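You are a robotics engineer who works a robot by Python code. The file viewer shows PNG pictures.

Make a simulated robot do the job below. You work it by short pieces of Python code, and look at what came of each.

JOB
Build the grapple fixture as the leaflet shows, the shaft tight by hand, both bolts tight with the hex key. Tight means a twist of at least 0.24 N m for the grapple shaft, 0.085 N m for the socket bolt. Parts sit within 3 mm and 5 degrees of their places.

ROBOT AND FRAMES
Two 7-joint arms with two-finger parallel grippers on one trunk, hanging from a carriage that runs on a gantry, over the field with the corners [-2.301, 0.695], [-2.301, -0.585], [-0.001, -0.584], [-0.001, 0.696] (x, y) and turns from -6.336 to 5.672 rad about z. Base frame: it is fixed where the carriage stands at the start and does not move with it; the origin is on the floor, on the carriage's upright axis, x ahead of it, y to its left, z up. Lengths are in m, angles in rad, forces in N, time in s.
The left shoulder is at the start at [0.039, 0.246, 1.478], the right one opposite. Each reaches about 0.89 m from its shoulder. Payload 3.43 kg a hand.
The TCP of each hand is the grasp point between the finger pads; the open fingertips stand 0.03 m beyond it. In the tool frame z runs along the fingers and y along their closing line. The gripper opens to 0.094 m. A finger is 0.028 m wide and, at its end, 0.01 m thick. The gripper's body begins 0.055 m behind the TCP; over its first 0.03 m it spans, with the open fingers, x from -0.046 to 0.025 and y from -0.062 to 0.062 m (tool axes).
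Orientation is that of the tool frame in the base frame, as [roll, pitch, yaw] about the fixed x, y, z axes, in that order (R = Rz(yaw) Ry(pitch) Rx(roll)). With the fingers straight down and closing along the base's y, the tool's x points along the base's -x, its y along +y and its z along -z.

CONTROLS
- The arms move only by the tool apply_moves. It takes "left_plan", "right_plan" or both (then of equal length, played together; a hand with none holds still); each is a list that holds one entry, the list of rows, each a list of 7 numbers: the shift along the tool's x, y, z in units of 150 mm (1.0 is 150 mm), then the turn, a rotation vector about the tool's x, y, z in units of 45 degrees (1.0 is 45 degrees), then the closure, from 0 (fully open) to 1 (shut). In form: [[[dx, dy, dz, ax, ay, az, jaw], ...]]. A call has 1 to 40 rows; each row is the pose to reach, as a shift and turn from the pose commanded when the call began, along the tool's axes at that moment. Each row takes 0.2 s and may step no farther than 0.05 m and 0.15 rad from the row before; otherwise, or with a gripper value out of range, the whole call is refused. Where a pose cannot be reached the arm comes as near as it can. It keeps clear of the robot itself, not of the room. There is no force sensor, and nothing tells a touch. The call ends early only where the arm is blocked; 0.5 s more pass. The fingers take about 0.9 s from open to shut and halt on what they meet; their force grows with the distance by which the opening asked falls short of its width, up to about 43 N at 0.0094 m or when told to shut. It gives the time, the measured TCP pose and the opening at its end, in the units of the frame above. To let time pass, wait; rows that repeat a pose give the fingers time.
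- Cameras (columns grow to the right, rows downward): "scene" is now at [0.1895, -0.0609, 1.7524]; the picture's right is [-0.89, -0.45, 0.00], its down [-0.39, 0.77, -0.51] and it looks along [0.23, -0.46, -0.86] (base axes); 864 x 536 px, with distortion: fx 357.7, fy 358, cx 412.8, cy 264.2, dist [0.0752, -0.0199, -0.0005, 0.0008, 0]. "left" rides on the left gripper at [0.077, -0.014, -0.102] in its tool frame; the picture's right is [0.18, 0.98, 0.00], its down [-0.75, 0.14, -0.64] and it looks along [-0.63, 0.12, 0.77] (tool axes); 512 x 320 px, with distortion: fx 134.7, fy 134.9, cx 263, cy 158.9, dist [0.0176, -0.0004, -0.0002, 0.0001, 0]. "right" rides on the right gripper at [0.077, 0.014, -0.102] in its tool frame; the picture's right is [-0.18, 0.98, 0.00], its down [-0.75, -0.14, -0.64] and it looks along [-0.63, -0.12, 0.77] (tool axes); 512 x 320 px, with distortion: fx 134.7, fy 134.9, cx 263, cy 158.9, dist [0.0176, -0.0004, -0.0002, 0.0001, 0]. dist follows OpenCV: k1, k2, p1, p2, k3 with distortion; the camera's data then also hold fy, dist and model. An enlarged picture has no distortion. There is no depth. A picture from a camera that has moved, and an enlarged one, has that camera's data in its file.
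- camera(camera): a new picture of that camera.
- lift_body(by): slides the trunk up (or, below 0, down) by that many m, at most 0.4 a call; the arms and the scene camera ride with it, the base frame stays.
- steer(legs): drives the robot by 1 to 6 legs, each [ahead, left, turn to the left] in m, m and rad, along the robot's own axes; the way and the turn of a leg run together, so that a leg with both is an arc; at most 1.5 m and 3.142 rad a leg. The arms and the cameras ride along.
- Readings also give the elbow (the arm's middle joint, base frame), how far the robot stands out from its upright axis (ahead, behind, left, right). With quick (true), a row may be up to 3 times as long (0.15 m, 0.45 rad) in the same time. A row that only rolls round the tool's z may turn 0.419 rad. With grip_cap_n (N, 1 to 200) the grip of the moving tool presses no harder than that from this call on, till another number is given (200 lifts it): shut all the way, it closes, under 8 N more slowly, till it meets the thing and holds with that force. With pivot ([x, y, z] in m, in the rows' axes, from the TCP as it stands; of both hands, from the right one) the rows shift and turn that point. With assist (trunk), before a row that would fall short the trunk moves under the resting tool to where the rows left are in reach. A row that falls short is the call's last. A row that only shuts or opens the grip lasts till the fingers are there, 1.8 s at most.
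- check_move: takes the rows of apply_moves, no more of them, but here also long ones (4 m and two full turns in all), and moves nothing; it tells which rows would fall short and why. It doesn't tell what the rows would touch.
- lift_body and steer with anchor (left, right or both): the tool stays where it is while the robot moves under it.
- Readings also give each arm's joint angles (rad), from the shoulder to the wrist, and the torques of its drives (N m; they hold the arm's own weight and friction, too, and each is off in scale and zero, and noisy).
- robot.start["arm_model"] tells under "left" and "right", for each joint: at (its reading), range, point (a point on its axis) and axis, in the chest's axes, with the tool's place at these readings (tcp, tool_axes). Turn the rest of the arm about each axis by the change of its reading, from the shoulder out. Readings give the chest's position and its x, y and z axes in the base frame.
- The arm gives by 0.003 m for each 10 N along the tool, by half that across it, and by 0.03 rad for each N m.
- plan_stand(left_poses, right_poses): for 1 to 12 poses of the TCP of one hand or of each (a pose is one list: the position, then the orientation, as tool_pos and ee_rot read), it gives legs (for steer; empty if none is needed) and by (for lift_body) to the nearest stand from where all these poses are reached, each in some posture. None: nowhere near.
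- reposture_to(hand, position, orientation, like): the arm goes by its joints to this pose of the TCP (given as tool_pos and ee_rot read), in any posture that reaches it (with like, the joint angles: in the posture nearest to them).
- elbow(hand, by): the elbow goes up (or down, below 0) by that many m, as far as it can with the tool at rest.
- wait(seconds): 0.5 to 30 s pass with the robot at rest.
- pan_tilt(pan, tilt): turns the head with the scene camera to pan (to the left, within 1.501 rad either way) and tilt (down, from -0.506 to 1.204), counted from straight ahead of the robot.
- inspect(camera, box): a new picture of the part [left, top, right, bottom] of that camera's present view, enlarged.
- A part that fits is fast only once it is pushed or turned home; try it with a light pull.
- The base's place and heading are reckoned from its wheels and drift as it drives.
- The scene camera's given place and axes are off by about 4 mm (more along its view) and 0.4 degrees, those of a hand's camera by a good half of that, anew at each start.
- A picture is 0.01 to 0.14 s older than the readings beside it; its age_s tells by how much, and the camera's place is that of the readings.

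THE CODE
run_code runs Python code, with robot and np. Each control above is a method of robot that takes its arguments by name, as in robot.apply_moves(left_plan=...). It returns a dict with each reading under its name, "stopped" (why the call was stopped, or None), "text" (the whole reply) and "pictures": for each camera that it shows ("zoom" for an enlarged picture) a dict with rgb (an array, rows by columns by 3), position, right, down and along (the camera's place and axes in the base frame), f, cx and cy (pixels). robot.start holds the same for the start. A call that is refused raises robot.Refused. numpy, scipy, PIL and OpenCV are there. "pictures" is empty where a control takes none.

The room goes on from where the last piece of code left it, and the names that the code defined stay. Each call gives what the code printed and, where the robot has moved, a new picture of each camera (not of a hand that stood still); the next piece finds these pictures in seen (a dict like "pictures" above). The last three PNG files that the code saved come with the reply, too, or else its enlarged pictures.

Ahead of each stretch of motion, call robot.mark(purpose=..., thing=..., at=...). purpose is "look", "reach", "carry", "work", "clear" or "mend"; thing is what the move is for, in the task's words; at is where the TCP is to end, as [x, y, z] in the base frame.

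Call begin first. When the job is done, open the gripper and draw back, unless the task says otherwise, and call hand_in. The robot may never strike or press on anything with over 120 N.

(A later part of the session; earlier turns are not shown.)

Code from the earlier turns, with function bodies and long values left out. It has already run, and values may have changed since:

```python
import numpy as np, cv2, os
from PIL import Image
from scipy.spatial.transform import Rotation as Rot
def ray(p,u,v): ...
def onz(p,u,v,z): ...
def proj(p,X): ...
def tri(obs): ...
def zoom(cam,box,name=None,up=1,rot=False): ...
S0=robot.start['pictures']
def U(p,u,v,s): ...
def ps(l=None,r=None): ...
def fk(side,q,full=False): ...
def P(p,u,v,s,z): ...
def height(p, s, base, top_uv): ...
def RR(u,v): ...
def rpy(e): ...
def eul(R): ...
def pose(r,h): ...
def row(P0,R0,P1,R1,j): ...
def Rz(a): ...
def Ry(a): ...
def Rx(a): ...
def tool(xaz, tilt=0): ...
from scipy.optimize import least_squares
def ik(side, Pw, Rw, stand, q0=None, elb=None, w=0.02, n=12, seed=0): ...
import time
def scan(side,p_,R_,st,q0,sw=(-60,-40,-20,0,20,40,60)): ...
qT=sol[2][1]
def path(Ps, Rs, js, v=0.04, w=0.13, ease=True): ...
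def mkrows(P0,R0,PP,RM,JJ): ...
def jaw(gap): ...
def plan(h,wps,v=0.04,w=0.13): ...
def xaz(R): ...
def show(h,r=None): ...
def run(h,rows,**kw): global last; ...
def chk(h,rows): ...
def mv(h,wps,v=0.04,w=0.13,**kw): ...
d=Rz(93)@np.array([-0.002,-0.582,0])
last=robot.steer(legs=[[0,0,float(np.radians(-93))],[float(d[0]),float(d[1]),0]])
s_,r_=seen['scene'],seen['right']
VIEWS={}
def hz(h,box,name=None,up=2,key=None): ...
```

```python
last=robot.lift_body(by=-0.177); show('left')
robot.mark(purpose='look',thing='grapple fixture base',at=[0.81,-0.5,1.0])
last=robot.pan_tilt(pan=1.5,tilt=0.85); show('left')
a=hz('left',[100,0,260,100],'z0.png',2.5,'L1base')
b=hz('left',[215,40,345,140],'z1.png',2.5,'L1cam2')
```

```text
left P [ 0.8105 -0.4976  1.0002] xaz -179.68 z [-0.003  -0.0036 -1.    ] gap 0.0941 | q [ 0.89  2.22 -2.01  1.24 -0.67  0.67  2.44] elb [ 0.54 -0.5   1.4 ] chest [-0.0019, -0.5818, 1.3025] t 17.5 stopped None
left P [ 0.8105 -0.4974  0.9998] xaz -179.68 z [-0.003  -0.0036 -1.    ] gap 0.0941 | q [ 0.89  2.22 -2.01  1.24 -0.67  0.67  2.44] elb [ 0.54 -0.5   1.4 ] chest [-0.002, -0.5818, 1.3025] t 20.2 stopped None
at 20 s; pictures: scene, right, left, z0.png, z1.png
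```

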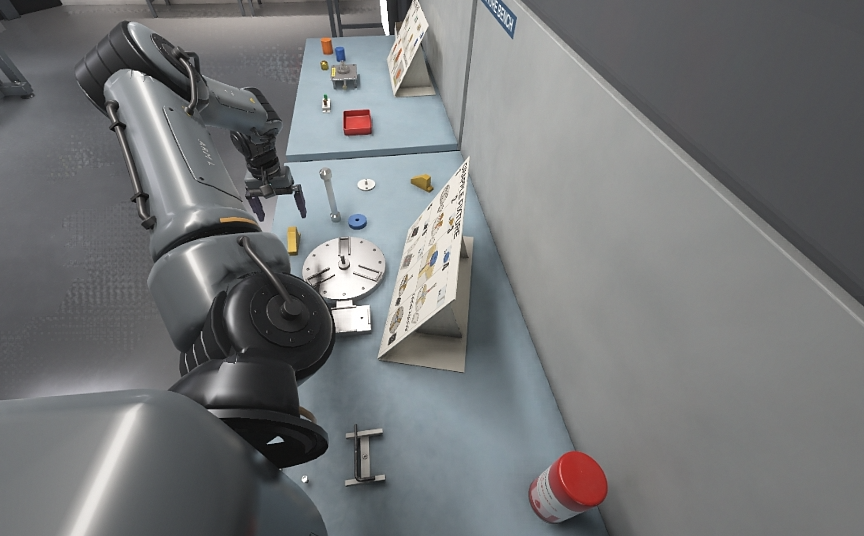

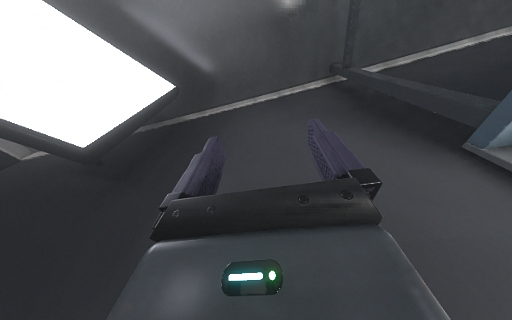

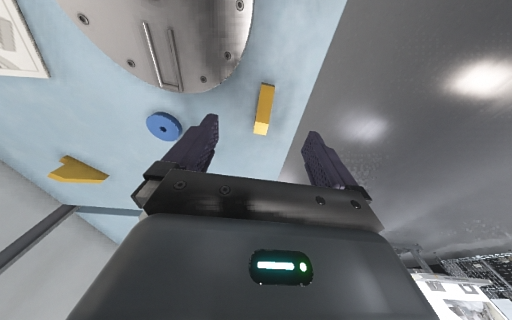

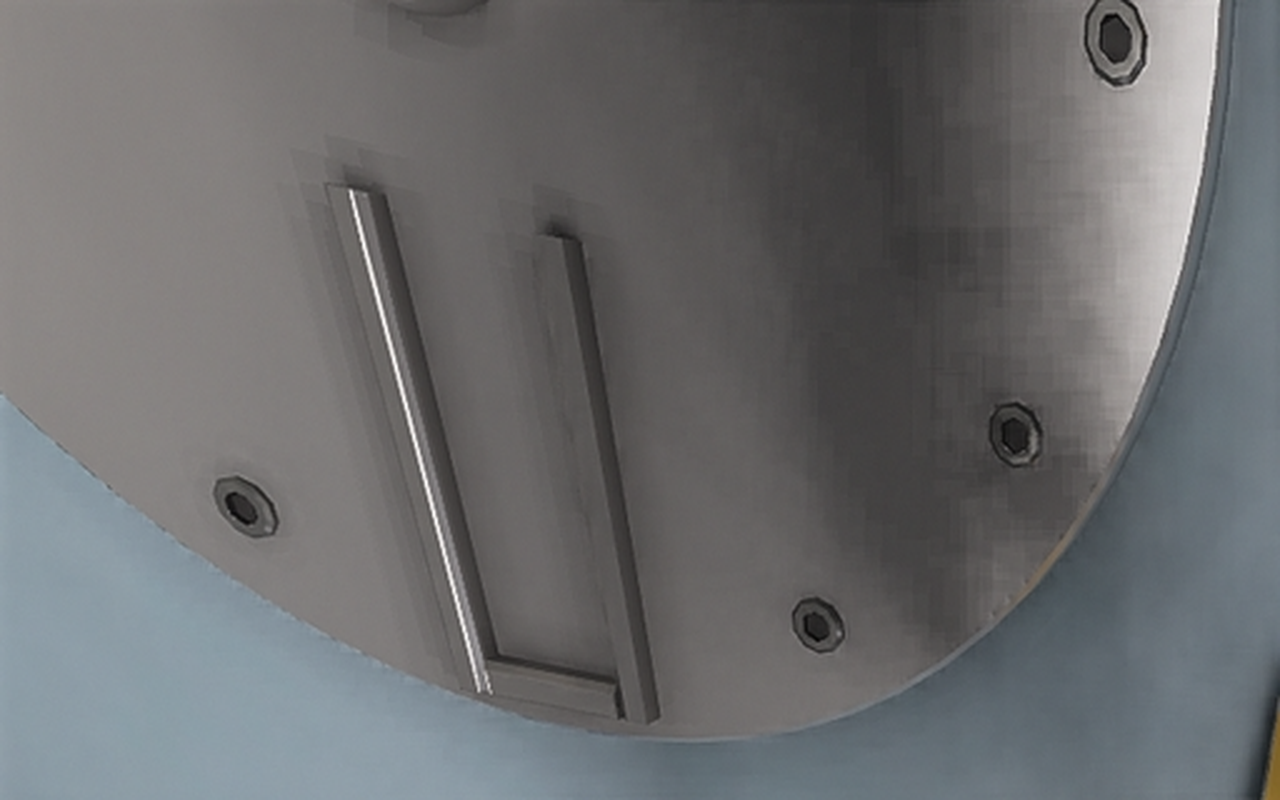

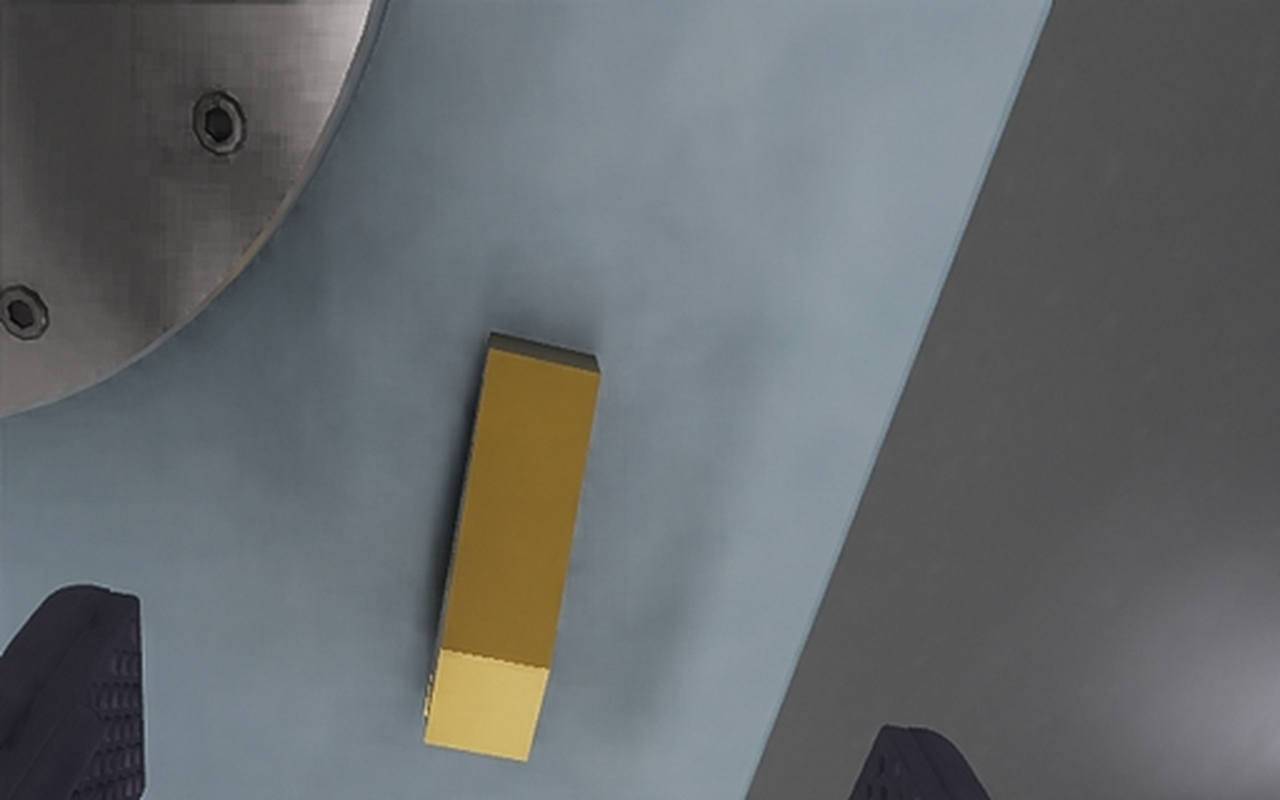

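```python
def sz(box,name=None,up=1.5,key=None):
    p=zoom('scene',box,name,up); p['hand']='scene'
    if key: VIEWS[key]=p
    return p
a=sz([280,205,420,305],'z0.png',1.5,'S1base')
b=sz([300,160,445,235],'z1.png',1.5,'S1far')
c=hz('left',[30,95,200,200],'z2.png',2.5,'L1far')
for k in ('L0base','L0cam2','L0cam1','L1base','L1cam2','L1far','S1base','S1far'): print(k,VIEWS[k]['position'],VIEWS[k]['along'],VIEWS[k]['f'],VIEWS[k]['cx'],VIEWS[k]['cy'])
```

```text
L0base [ 0.7324 -0.513   1.2785] [ 0.6277  0.1185 -0.7693] 500.6 449.1 577.3
L0cam2 [ 0.7324 -0.513   1.2785] [ 0.6277  0.1185 -0.7693] 630.7 385.6 481.1
L0cam1 [ 0.7324 -0.513   1.2785] [ 0.6277  0.1185 -0.7693] 871.9 1068.8 325.6
L1base [ 0.7318 -0.5117  1.1014] [ 0.6283  0.1192 -0.7687] 440.6 520.5 507.3
L1cam2 [ 0.7318 -0.5117  1.1014] [ 0.6283  0.1192 -0.7687] 438.1 201.3 380.8
L1far [ 0.7318 -0.5117  1.1014] [ 0.6283  0.1192 -0.7687] 413.7 694.5 194.4
S1base [ 0.0682 -0.7504  1.5905] [ 0.6542 -0.0812 -0.7519] 1927.7 767.2 317.8
S1far [ 0.0682 -0.7504  1.5905] [ 0.6542 -0.0812 -0.7519] 2144.2 671.3 665.4
at 20 s; pictures: z0.png, z1.png, z2.png
```

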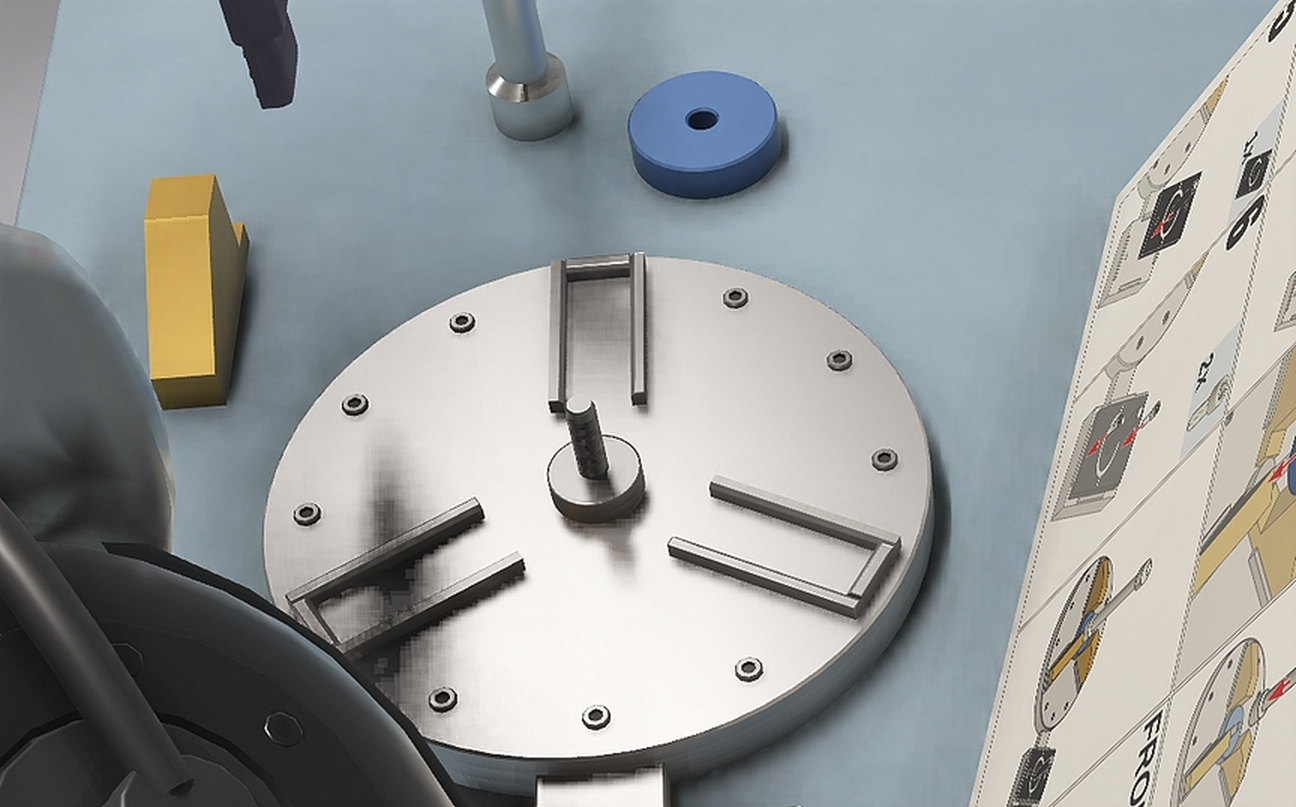

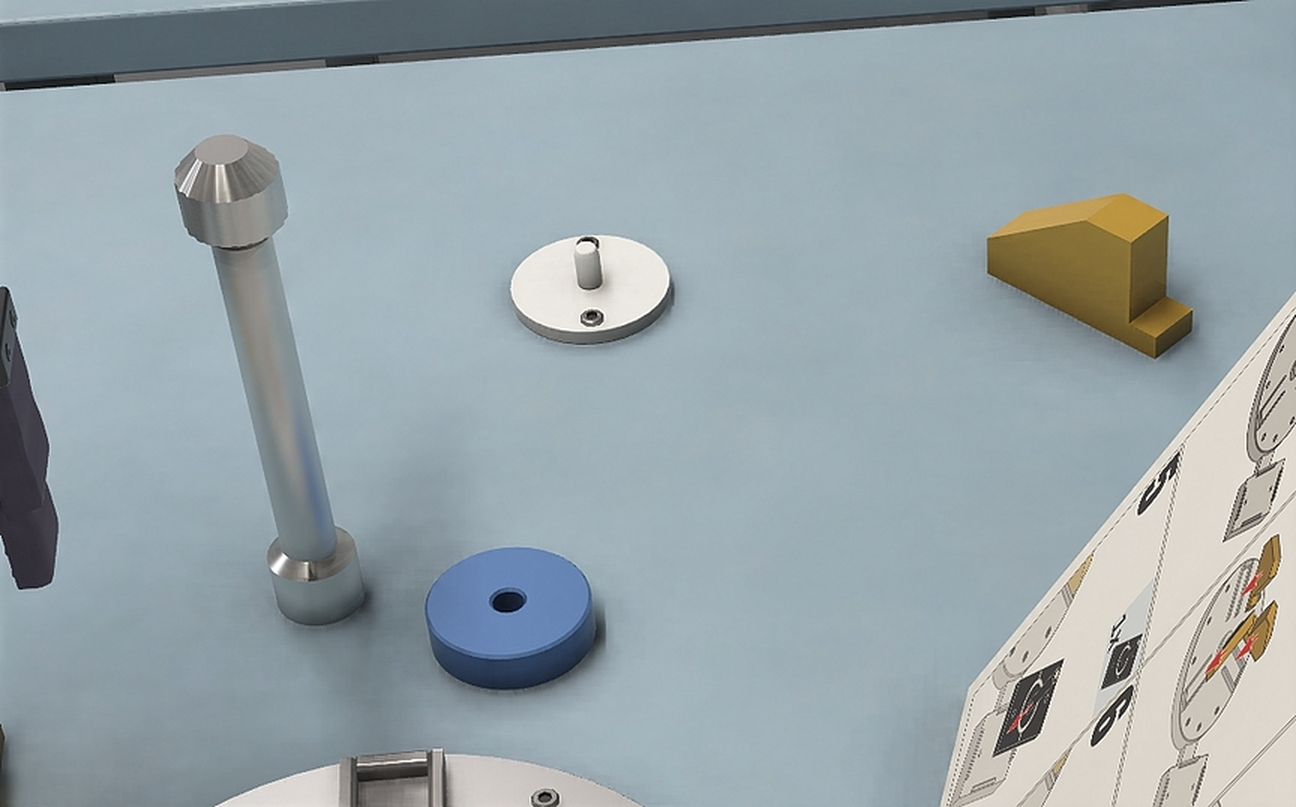

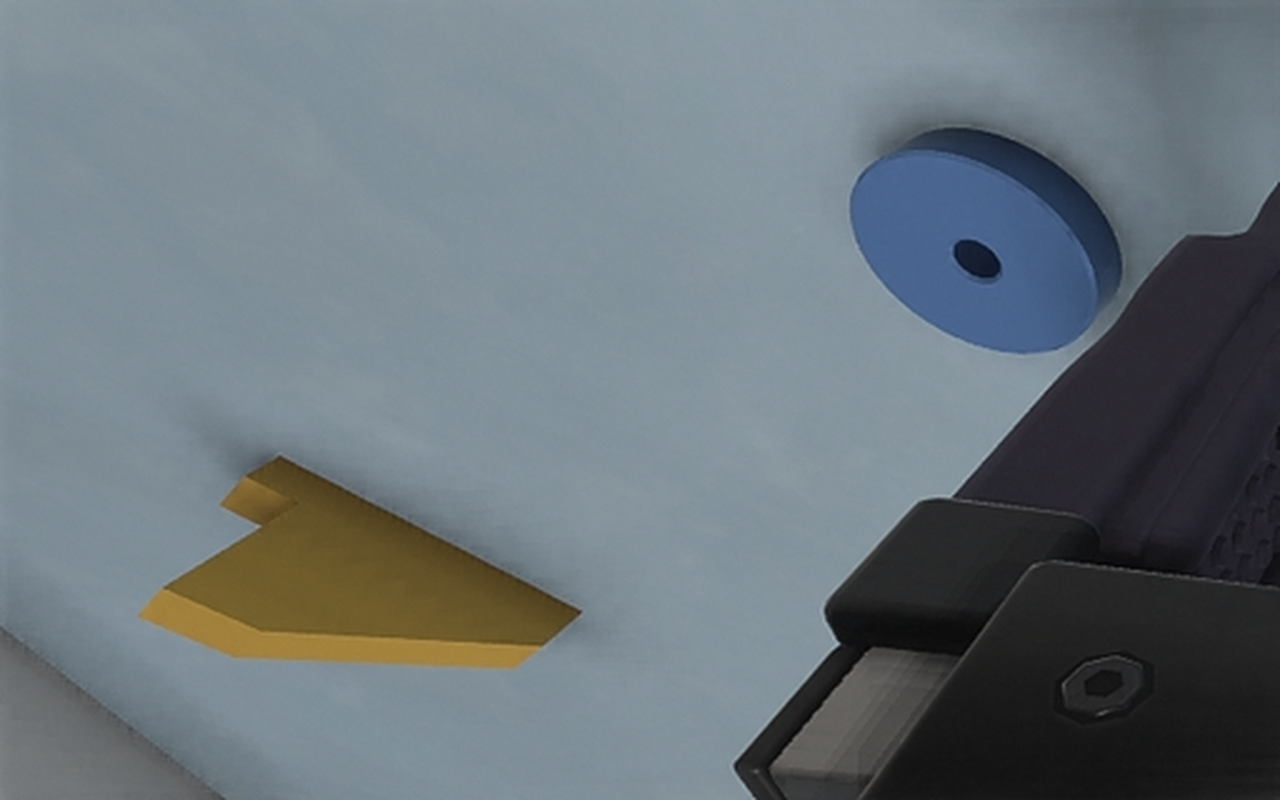

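```python
PAR={};PRI={};OBS=[]
def par(n,v,s=None):
    PAR[n]=float(v)
    if s: PRI[n]=(float(v),s)
for n,v in dict(zt=.85,L=.081,W=.022,H=.046,toeL=.013,toeH=.01,flat=.034,lowH=.0156,bx=.7035,by=-.646,byaw=0,zs=.871,rs=.095,zstud=.909).items(): par(n,v,0.02)
for cam_,sp,sr in (('left',.0025,.004),('right',.0025,.004),('scene',.005,.007)):
    for i in range(6): par(f'{cam_}{i}',0,sp if i<3 else sr)
def addcam(n,x,y,a): par(n+'x',x,.05);par(n+'y',y,.05);par(n+'a',np.radians(a),.5)
addcam('c1',1.0135,-.93,43.4);addcam('c2',.8565,-.503,180);addcam('c3',.673,-.495,146)
def camloc(V,i,s):
    pr=[(0,0),(0,V['toeH']),(V['toeL'],V['toeH']),(V['toeL'],V['H']),(V['flat'],V['H']),(V['L'],V['lowH']),(V['L'],0)][i]
    return np.array([pr[0],s*V['W']/2,pr[1]])
def point(V,n):
    if isinstance(n,tuple) and n[0]=='s':
        a=V['byaw']+np.radians(n[1]);return np.array([V['bx']+V['rs']*np.cos(a),V['by']+V['rs']*np.sin(a),V['zs']])
    if n=='stud': return np.array([V['bx'],V['by'],V['zstud']])
    if isinstance(n,tuple):
        c=n[0];l=camloc(V,n[1],n[2]);a=V[c+'a'];ca,sa=np.cos(a),np.sin(a)
        return np.array([V[c+'x']+ca*l[0]-sa*l[1],V[c+'y']+sa*l[0]+ca*l[1],V['zt']+l[2]])
    return np.array([V[n+'x'],V[n+'y'],V[n+'z']])
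def station(p): return p['hand']+'@'+','.join('%.4f'%x for x in p['position'])
def corr(p,V=None,st=True):
    V=V or PAR;h=p['hand'];M=np.stack([p['right'],p['down'],p['along']],1)
    u_,_,v_=np.linalg.svd(M);M=u_@v_
    d=np.array([V[f'{h}{i}'] for i in range(6)]);k=station(p)
    if st and k+'0' in V: d=d+np.array([V[k+str(i)] for i in range(6)])
    M2=M@Rot.from_rotvec(d[3:]).as_matrix();q=dict(p);q['position']=np.array(p['position'])+M@d[:3];q['right'],q['down'],q['along']=M2.T
    return q
def ob(key,s,pts,sig=1.5):
    p=VIEWS[key];k=station(p)
    if k+'0' not in PAR:
        for i in range(6): par(k+str(i),0,(.0004 if i<3 else .0008) if p['hand']!='scene' else (.001 if i<3 else .001))
    for n,(u,v) in pts.items():
        if isinstance(n,str) and n!='stud' and n+'x' not in PAR:
            X=onz(*U(p,u,v,s),0.87)
            for c,x in zip('xyz',X): par(n+c,x,.3)
        OBS.append((key,n,(u+.5)/s-.5,(v+.5)/s-.5,sig/s))
def pj(q,X):
    c=np.atleast_2d(X)-q['position'];z=c@q['along']
    return np.stack([q['cx']+q['f']*(c@q['right'])/z,q['cy']+q['f']*(c@q['down'])/z],1)
def ba(verbose=True):
    names=list(PAR);x0=np.array([PAR[n] for n in names]);keys=sorted({o[0] for o in OBS})
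    def f(x):
        V=dict(zip(names,x));Q={k:corr(VIEWS[k],V) for k in keys};cache={}
        r=[]
        for k,n,u,v,sg in OBS:
            if n not in cache: cache[n]=point(V,n)
            r.append((pj(Q[k],cache[n])[0]-(u,v))/sg)
        return np.r_[np.concatenate(r),[(V[n]-m)/s for n,(m,s) in PRI.items()]]
    s=least_squares(f,x0,x_scale=1e-3,loss='soft_l1',f_scale=2,max_nfev=15)
    PAR.update(zip(names,map(float,s.x)));r=f(s.x)[:2*len(OBS)].reshape(-1,2)
    sd=dict(zip(names,np.sqrt(np.diag(np.linalg.pinv(s.jac.T@s.jac)))))
    print('rms',np.sqrt((r**2).mean()).round(2),'worst',[(OBS[i][0],OBS[i][1],r[i].round(1)) for i in np.argsort(-np.abs(r).max(1))[:4]])
    if verbose: print('; '.join('%s %.4f(%.1f)'%(n,PAR[n],sd[n]*1000) for n in names if '@' not in n))
ob('L0base',2.5,{('s',300):(245,289),('s',330):(422,502),('s',30):(794,585),('s',60):(935,454),('s',90):(1009,211),'stud':(521,63),('c2',5,1):(1114,613),('c2',5,-1):(1189,631)})
ob('L0cam2',2.5,{('s',330):(81,19),('s',30):(549,123),('c2',5,1):(951,156),('c2',5,-1):(1047,179),('c2',4,1):(907,427),('c2',4,-1):(1003,447),('c2',3,-1):(984,543),'col':(204,522)})
ob('L0cam1',2.5,{('c1',0,1):(521,223),('c1',1,1):(486,245),('c1',1,-1):(432,296),('c1',3,1):(415,377),('c1',3,-1):(359,430),('c1',4,1):(530,457),('c1',6,1):(903,510),('c1',5,1):(859,547),('c1',5,-1):(805,591)})
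ob('L1base',2.5,{('s',330):(241,508),('s',30):(817,626),('s',60):(1015,435),('s',90):(1116,39)})
ob('L1cam2',2.5,{('s',60):(218,123),('s',30):(21,313),('c2',6,1):(491,332),('c2',6,-1):(596,356),('c2',5,1):(489,348),('c2',5,-1):(601,373),('c2',4,1):(441,650),('c2',4,-1):(549,669),('c2',3,1):(425,743),('c2',3,-1):(528,761)})
ob('L1far',2.5,{('c1',0,1):(280,456),('c1',1,1):(246,476),('c1',1,-1):(220,503),('c1',3,1):(165,587),('c1',3,-1):(138,615),('c1',4,1):(261,630),('c1',6,1):(582,612),('c1',5,1):(542,646),('c1',5,-1):(515,668),'col':(976,260)})
ob('S1base',1.5,{('s',30):(462,321),('s',60):(355,403),('s',90):(306,512),('s',150):(442,697),('s',180):(595,715),('s',210):(748,667),('s',270):(884,458),('s',300):(839,358),('s',330):(735,296),'stud':(580,405),'col':(702,118),('c2',6,1):(226,404),('c2',5,1):(215,375),('c2',3,1):(215,175),('c2',3,-1):(151,179),('c2',4,-1):(145,220)})
ob('S1far',1.5,{'col':(508,600),('c1',0,1):(1156,358),('c1',0,-1):(1193,332),('c1',1,1):(1156,336),('c1',1,-1):(1193,310),('c1',3,1):(1131,242),('c1',3,-1):(1168,216),('c1',6,1):(988,272),('c1',5,1):(988,238),('c1',4,-1):(1123,193)})
t=time.time();ba();print(time.time()-t)
```

```text
rms 0.5 worst [('L0base', ('c2', 5, 1), array([-1.5,  0. ])), ('L0cam2', ('s', 330), array([ 0.6, -1.1])), ('L1base', ('s', 330), array([-0. , -1.1])), ('S1far', ('c1', 0, -1), array([-0.7, -1.1]))]
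zt 0.8512(2.8); L 0.0816(0.3); W 0.0217(0.2); H 0.0452(0.3); toeL 0.0128(0.2); toeH 0.0095(0.3); flat 0.0338(0.2); lowH 0.0156(0.3); bx 0.7041(2.5); by -0.6427(2.9); byaw 0.0012(3.4); zs 0.8732(2.7); rs 0.0944(0.3); zstud 0.9119(2.7); left0 -0.0032(2.8); left1 -0.0020(2.5); left2 0.0011(2.4); left3 -0.0008(2.0); left4 0.0008(2.4); left5 -0.0002(2.7); right0 0.0000(2.5); right1 -0.0000(2.5); right2 -0.0000(2.5); right3 -0.0000(4.0); right4 0.0000(4.0); right5 0.0000(4.0); scene0 0.0018(3.5); scene1 0.0018(3.2); scene2 -0.0027(3.4); scene3 -0.0036(2.3); scene4 -0.0050(3.1); scene5 -0.0009(2.9); c1x 1.0155(3.1); c1y -0.9253(3.5); c1a 0.7539(5.3); c2x 0.8580(2.7); c2y -0.5005(3.0); c2a 3.1364(4.2); c3x 0.6730(50.0); c3y -0.4950(50.0); c3a 2.5482(500.0); colx 0.8864(2.7); coly -0.6792(3.1); colz 0.8669(2.8)
2.064152479171753
at 20 s; pictures: none, as the robot has not moved
```

```python
a=hz('left',[165,105,250,175],'z0.png',2.5,'Lf1')
b=hz('left',[280,122,365,192],'z1.png',2.5,'Lf2')
def overlay(p,pts,name,up=2.5,lines=(),st=True):
    q=corr(p,st=st);im=cv2.resize(p['rgb'],None,fx=up,fy=up,interpolation=cv2.INTER_CUBIC).copy()
    f=lambda X:(pj(q,np.array(X,float))+.5)*up-.5
    for X in pts:
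        u,v=f(X)[0];cv2.drawMarker(im,(int(round(u)),int(round(v))),(255,0,0),cv2.MARKER_CROSS,11,1)
    for l in lines:
        cv2.polylines(im,[np.round(f(l)*8).astype(np.int32)],False,(0,255,0),1,cv2.LINE_AA,3)
    Image.fromarray(im).save(name)
def gam(p,g=0.55):
    q=dict(p);q['rgb']=(255*(p['rgb']/255.)**g).astype(np.uint8);return q
Pt,Rt=pose(last,'left');g=last['left_finger_gap']/2
for p,s,n in ((a,-1,'z0.png'),(b,1,'z1.png')):
    L_=[Pt+Rt@np.array(x) for x in ([.014,s*g,-.03],[.014,s*g,.03],[-.014,s*g,.03],[-.014,s*g,-.03])]
    overlay(gam(p),[Pt+Rt@np.array([0,s*g,0])],n,2.5,[L_])
```

```text
at 20 s; pictures: z0.png, z1.png
```

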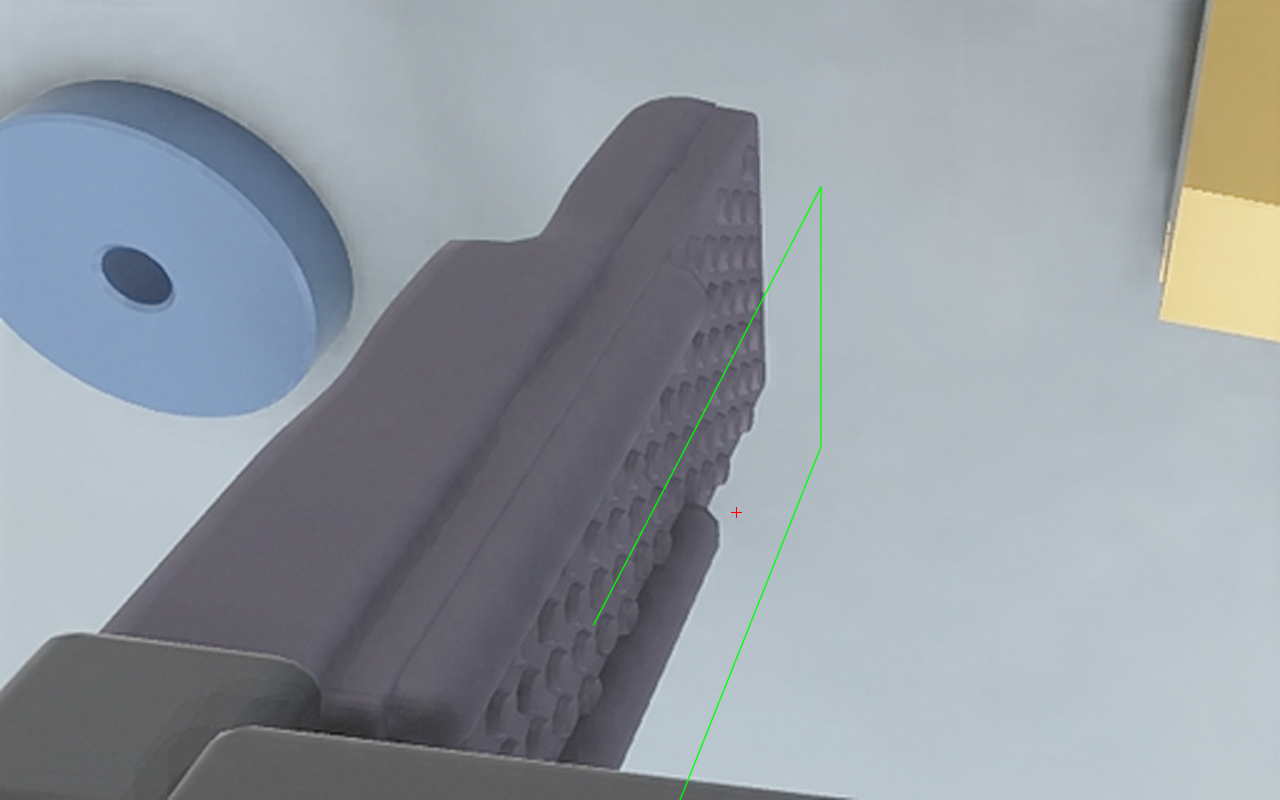

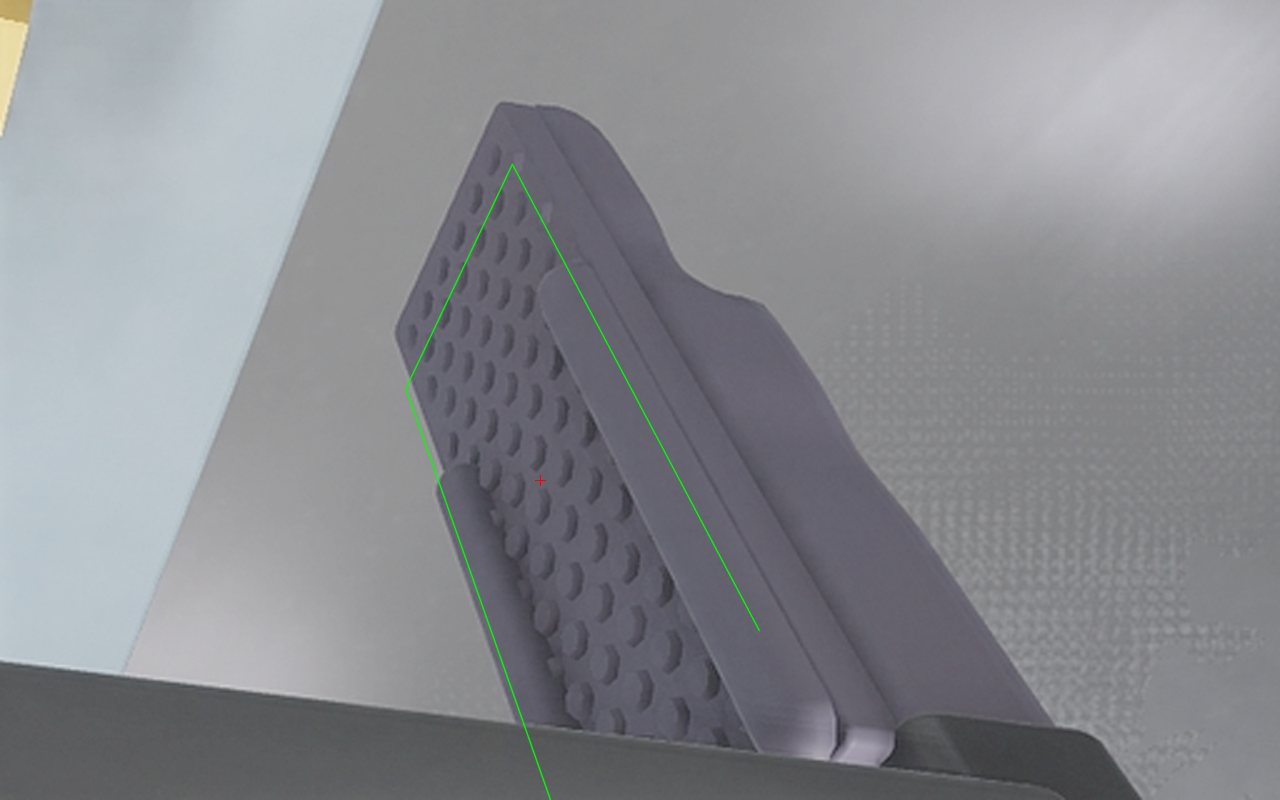

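```python
def camtool(p):
    Pt,Rt=p['tool'];M=np.stack([p['right'],p['down'],p['along']],1);return Rt.T@(p['position']-Pt),Rt.T@M
for k in ('L0base','L1base','Lf1'): print(camtool(VIEWS[k]))
for h in ('left','right'):
    p=dict(S0[h]);p['tool']=pose(robot.start,h);print(h,camtool(p))
```

```text
(array([ 0.0779, -0.0142, -0.1013]), array([[ 0.183 , -0.7541, -0.6307],
       [ 0.9831,  0.14  ,  0.1177],
       [-0.0005, -0.6417,  0.767 ]]))
(array([ 0.0791, -0.0142, -0.1013]), array([[ 0.1837, -0.7535, -0.6313],
       [ 0.983 ,  0.1405,  0.1184],
       [-0.0005, -0.6424,  0.7664]]))
(array([ 0.0791, -0.0142, -0.1013]), array([[ 0.1837, -0.7535, -0.6313],
       [ 0.983 ,  0.1405,  0.1184],
       [-0.0005, -0.6424,  0.7664]]))
left (array([ 0.0786, -0.0134, -0.1025]), array([[ 0.1823, -0.7543, -0.6307],
       [ 0.9832,  0.1402,  0.1167],
       [ 0.0004, -0.6414,  0.7672]]))
right (array([ 0.0774,  0.0145, -0.1012]), array([[-0.1816, -0.754 , -0.6313],
       [ 0.9834, -0.1398, -0.1159],
       [-0.0008, -0.6419,  0.7668]]))
at 20 s; pictures: none, as the robot has not moved
```

```python
def orth(M): u_,_,v_=np.linalg.svd(M);return u_@v_
NOM={'left':(np.array([.0776,-.0141,-.1017]),orth(np.array([[.1825,-.754,-.631],[.9832,.14,.1171],[0,-.6418,.7669]]))),
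     'right':(np.array([.0776,.0141,-.1017]),orth(np.array([[-.1825,-.754,-.631],[.9832,-.14,-.1171],[0,-.6418,.7669]])))}
def fuse(p):
    if p.get('fused') or p['hand']=='scene': return p
    n,N=NOM[p['hand']];Pt,Rt=p['tool'];M=orth(np.stack([p['right'],p['down'],p['along']],1))
    R=orth(Rt+M@N.T);Pp=(Pt+p['position']-R@n)/2
    p['raw']=(p['position'],M,p['tool']);p['tool']=(Pp,R);p['position']=Pp+R@n;p['right'],p['down'],p['along']=(R@N).T;p['fused']=True;return p
old={k:station(p) for k,p in VIEWS.items()}
for k,p in VIEWS.items():
    fuse(p)
    if old[k]+'0' in PAR and old[k]!=station(p):
        for i in range(6): PAR.pop(old[k]+str(i));PRI.pop(old[k]+str(i));par(station(p)+str(i),0,.0004 if i<3 else .0007)
def hz(h,box,name=None,up=2.5,key=None,g=None):
    p=zoom(h,box); p['tool']=pose(last,h); p['hand']=h; p['gap']=last[h+'_finger_gap']; fuse(p)
    if name: Image.fromarray((gam(p,g) if g else p)['rgb']).resize((int(p['rgb'].shape[1]*up),int(p['rgb'].shape[0]*up)),Image.LANCZOS).save(name)
    if key: VIEWS[key]=p
    return p
def intool(p,V=None):
    # the camera, corrected, in the tool frame
    n,N=NOM[p['hand']];q=dict(p);q['position']=n;q['right'],q['down'],q['along']=N.T;return corr(q,V,st=False)
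TOBS=[]
par('fd',0.001,.002);par('fz',.0298,.0004);par('fw',.0137,.0005)
def tob(key,s,gap,pts,sig=3):
    for (sx,sy),(u,v) in pts.items(): TOBS.append((key,gap,sx,sy,(u+.5)/s-.5,(v+.5)/s-.5,sig/s))
tob('Lf1',2.5,.094,{(1,-1):(757,113),(-1,-1):(766,384)});tob('Lf2',2.5,.094,{(1,1):(500,102),(-1,1):(395,333)})
def ba(verbose=True,skip=()):
    names=list(PAR);x0=np.array([PAR[n] for n in names]);keys=sorted({o[0] for o in OBS})
    def f(x):
        V=dict(zip(names,x));Q={k:corr(VIEWS[k],V) for k in keys};cache={}
        r=[]
        for k,n,u,v,sg in OBS:
            if n not in cache: cache[n]=point(V,n)
            r.append((pj(Q[k],cache[n])[0]-(u,v))/sg)
        for k,gap,sx,sy,u,v,sg in TOBS:
            r.append((pj(intool(VIEWS[k],V),np.array([sx*V['fw'],sy*(gap/2+V['fd']),V['fz']]))[0]-(u,v))/sg)
        return np.r_[np.concatenate(r),[(V[n]-m)/s for n,(m,s) in PRI.items()]]
    s=least_squares(f,x0,x_scale=1e-3,loss='soft_l1',f_scale=2,max_nfev=8)
    PAR.update(zip(names,map(float,s.x)));r=f(s.x)[:2*(len(OBS)+len(TOBS))].reshape(-1,2);AO=OBS+TOBS
    sd=dict(zip(names,np.sqrt(np.diag(np.linalg.pinv(s.jac.T@s.jac)))))
    print('rms',np.sqrt((r**2).mean()).round(2),'worst',[(AO[i][0],AO[i][1],r[i].round(1)) for i in np.argsort(-np.abs(r).max(1))[:4]])
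    if verbose: print('; '.join('%s %.4f(%.1f)'%(n,PAR[n],sd[n]*1000) for n in names if '@' not in n and not n.startswith(tuple(skip))))
ba(skip=('right',))
```

```text
rms 0.72 worst [('Lf1', 0.094, array([-3.7,  0.7])), ('Lf1', 0.094, array([-3.7,  1.1])), ('Lf2', 0.094, array([0.8, 2. ])), ('Lf2', 0.094, array([0.6, 1.9]))]
zt 0.8519(2.8); L 0.0818(0.4); W 0.0217(0.2); H 0.0454(0.3); toeL 0.0129(0.2); toeH 0.0096(0.3); flat 0.0338(0.3); lowH 0.0157(0.3); bx 0.7051(1.5); by -0.6414(1.0); byaw 0.0011(2.8); zs 0.8736(2.7); rs 0.0947(0.4); zstud 0.9121(2.7); left0 -0.0005(0.5); left1 0.0013(1.0); left2 0.0013(2.1); left3 -0.0004(2.1); left4 0.0010(2.2); left5 0.0002(2.2); scene0 0.0016(3.1); scene1 0.0017(2.8); scene2 -0.0035(3.6); scene3 -0.0033(2.3); scene4 -0.0055(2.8); scene5 -0.0006(2.5); c1x 1.0169(2.3); c1y -0.9245(2.1); c1a 0.7537(4.9); c2x 0.8595(1.6); c2y -0.4988(0.8); c2a 3.1360(3.8); c3x 0.6730(50.0); c3y -0.4950(50.0); c3a 2.5482(500.0); colx 0.8878(1.7); coly -0.6780(1.1); colz 0.8673(2.8); fd 0.0031(0.9); fz 0.0320(1.8); fw 0.0141(0.3)
at 20 s; pictures: none, as the robot has not moved
```

```python
def campose(c): return np.array([PAR[c+'x'],PAR[c+'y'],PAR['zt']]),np.degrees(PAR[c+'a'])
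def dirv(a): return np.array([np.cos(np.radians(a)),np.sin(np.radians(a)),0])
UP=np.array([0,0,1.])
t0,a0=campose('c2');G_=t0+0.034*dirv(a0)+0.042*UP;print(G_,a0)
robot.mark(purpose='reach',thing='first cam',at=G_.tolist())
mv('left',[(G_+0.05*UP,tool(a0),jaw(.055)),(G_,tool(a0),jaw(.05))],v=0.03)
a=hz('left',[170,50,350,162],'z0.png',2.5,'L2cam2')
b=hz('left',[20,0,220,125],'z1.png',2.5,'L2base')
c=sz([260,190,360,270],'z2.png',1.5,'S2')
```

```text
[ 0.8255 -0.4986  0.8939] 179.6814807291123
left P [ 0.8243 -0.5     0.8938] xaz 179.74 z [ 0.      0.0006 -1.    ] gap 0.0544 | q [ 1.25  2.02 -2.42  1.   -0.54  0.65  2.47] elb [ 0.56 -0.52  1.32] chest [-0.002, -0.5818, 1.3025] t 22.0 stopped None
at 22 s; pictures: scene, left, z0.png, z1.png, z2.png
```

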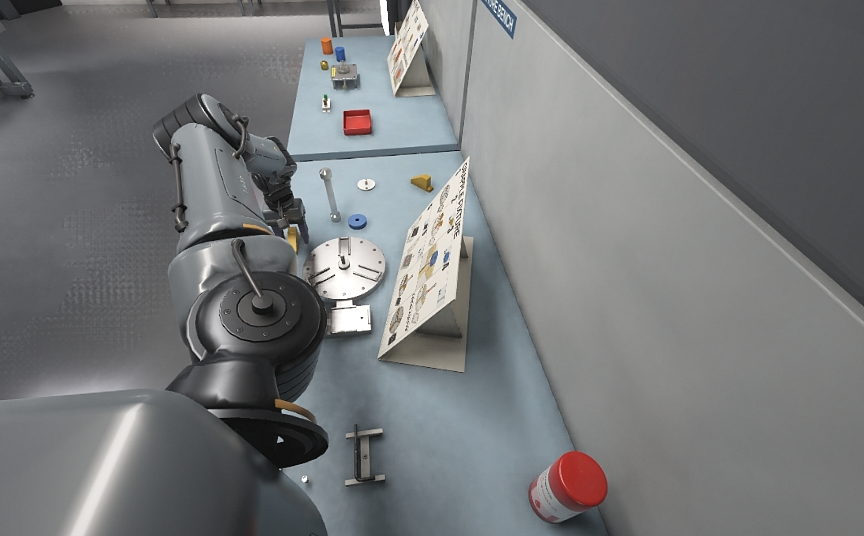

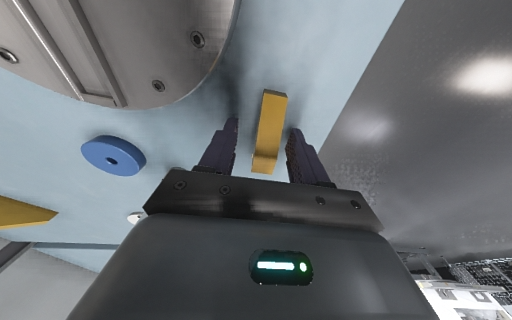

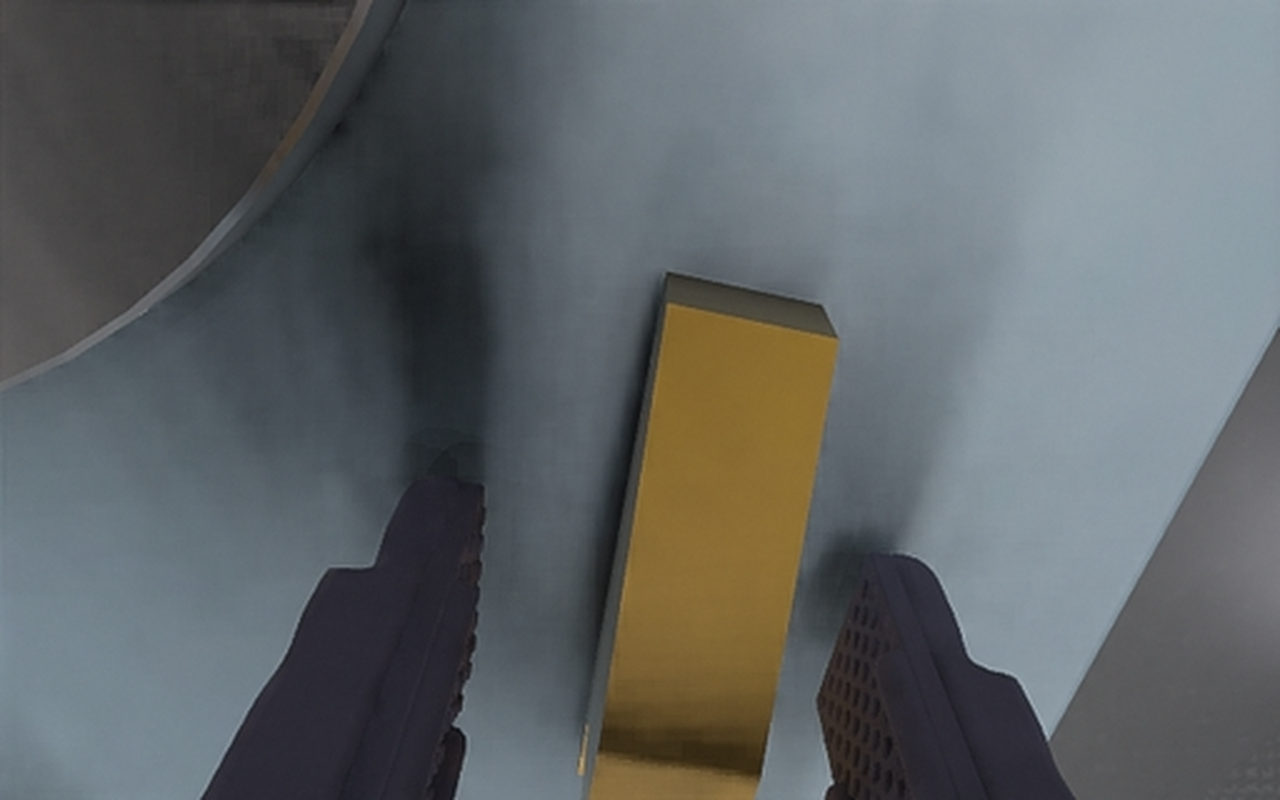

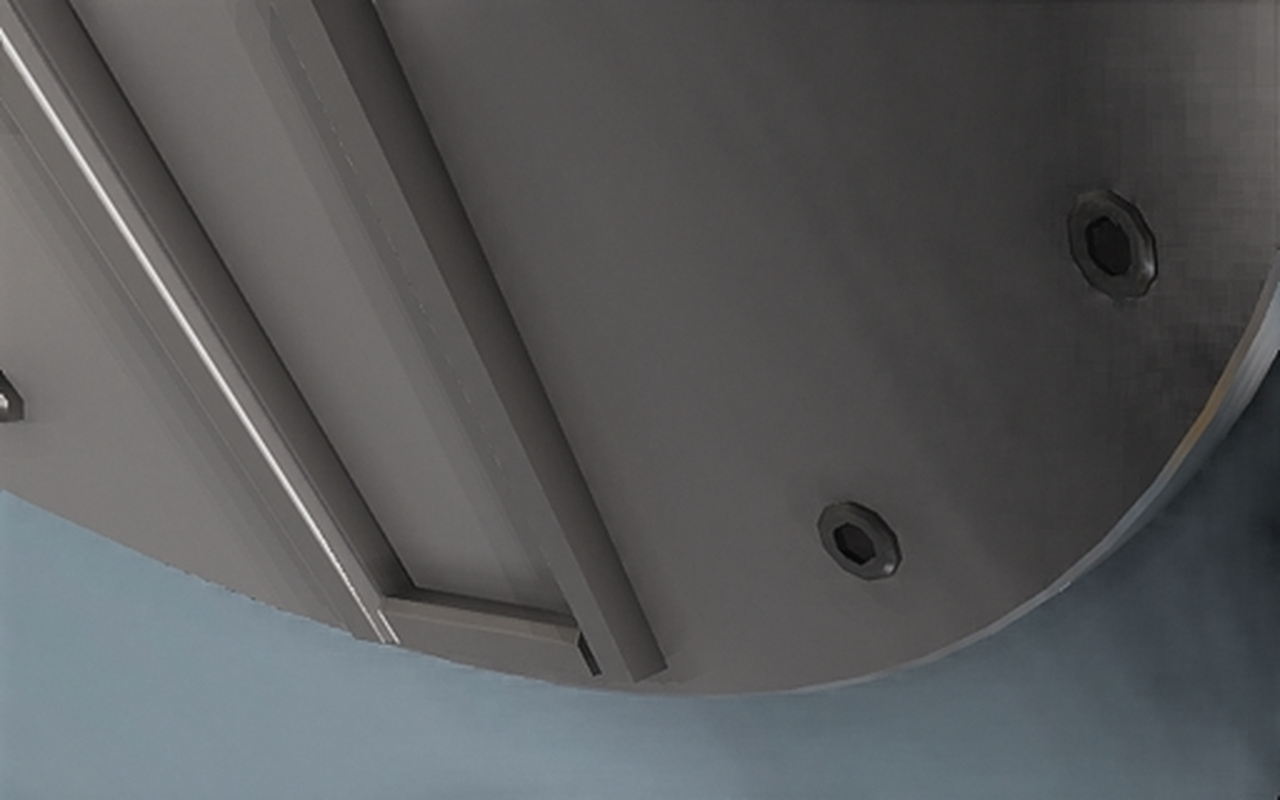

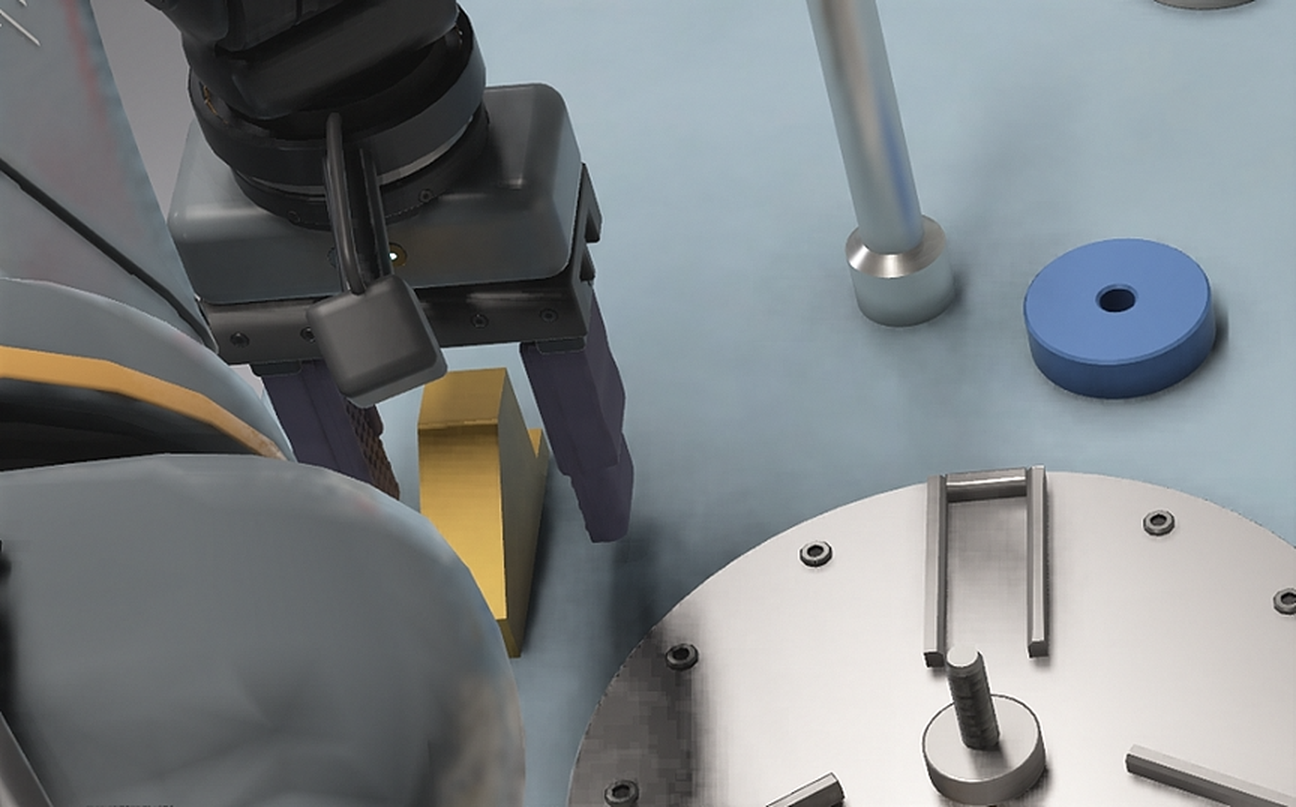

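```python
ob('L2cam2',2.5,{('c2',6,1):(667,271),('c2',6,-1):(823,305),('c2',5,1):(667,303),('c2',5,-1):(838,338)})
ob('L2base',2.5,{('s',30):(854,542),('s',60):(1106,245)})
tob('L2cam2',2.5,last['left_finger_gap'],{(1,-1):(483,486),(1,1):(868,553),(-1,1):(817,705)},2)
ba(skip=('right',))
def hold(h,j,n=1,**kw): return run(h,[[0,0,0,0,0,0,j]]*n,**kw)
t0,a0=campose('c2');Pt,Rt=pose(last,'left');print('cam in tool',Rt.T@(t0+0.034*dirv(a0)-Pt))
hold('left',1.0)
a=hz('left',[190,70,350,180],'z0.png',2.5,'L3cam2',g=.7)
```

```text
rms 0.6 worst [('L2base', ('s', 60), array([ 3.3, -0.1])), ('L2cam2', 0.0544, array([1.8, 0.2])), ('L0base', ('c2', 5, 1), array([-1.5, -0.1])), ('L2cam2', ('c2', 5, -1), array([1.2, 0.2]))]
zt 0.8526(1.9); L 0.0818(0.3); W 0.0217(0.1); H 0.0453(0.3); toeL 0.0129(0.2); toeH 0.0095(0.3); flat 0.0338(0.2); lowH 0.0156(0.3); bx 0.7066(0.9); by -0.6403(0.6); byaw 0.0007(2.3); zs 0.8741(1.8); rs 0.0948(0.3); zstud 0.9128(1.8); left0 -0.0008(0.3); left1 0.0017(0.8); left2 0.0015(1.6); left3 -0.0007(1.8); left4 0.0009(1.9); left5 0.0003(1.8); scene0 0.0015(2.8); scene1 0.0010(2.5); scene2 -0.0039(2.8); scene3 -0.0030(2.3); scene4 -0.0063(2.7); scene5 -0.0003(2.2); c1x 1.0185(1.5); c1y -0.9235(1.4); c1a 0.7532(4.5); c2x 0.8611(0.9); c2y -0.4978(0.5); c2a 3.1351(3.3); c3x 0.6730(50.0); c3y -0.4950(50.0); c3a 2.5482(500.0); colx 0.8894(1.1); coly -0.6769(0.8); colz 0.8681(1.9); fd 0.0021(0.4); fz 0.0315(1.3); fw 0.0141(0.2)
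cam in tool [-0.0027  0.0024  0.0412]
left P [ 0.8245 -0.4997  0.894 ] xaz 179.74 z [ 0.      0.0006 -1.    ] gap 0.0254 | q [ 1.25  2.02 -2.43  1.   -0.54  0.65  2.47] elb [ 0.56 -0.52  1.32] chest [-0.0019, -0.5818, 1.3025] t 23.0 stopped None
at 23 s; pictures: scene, left, z0.png
```

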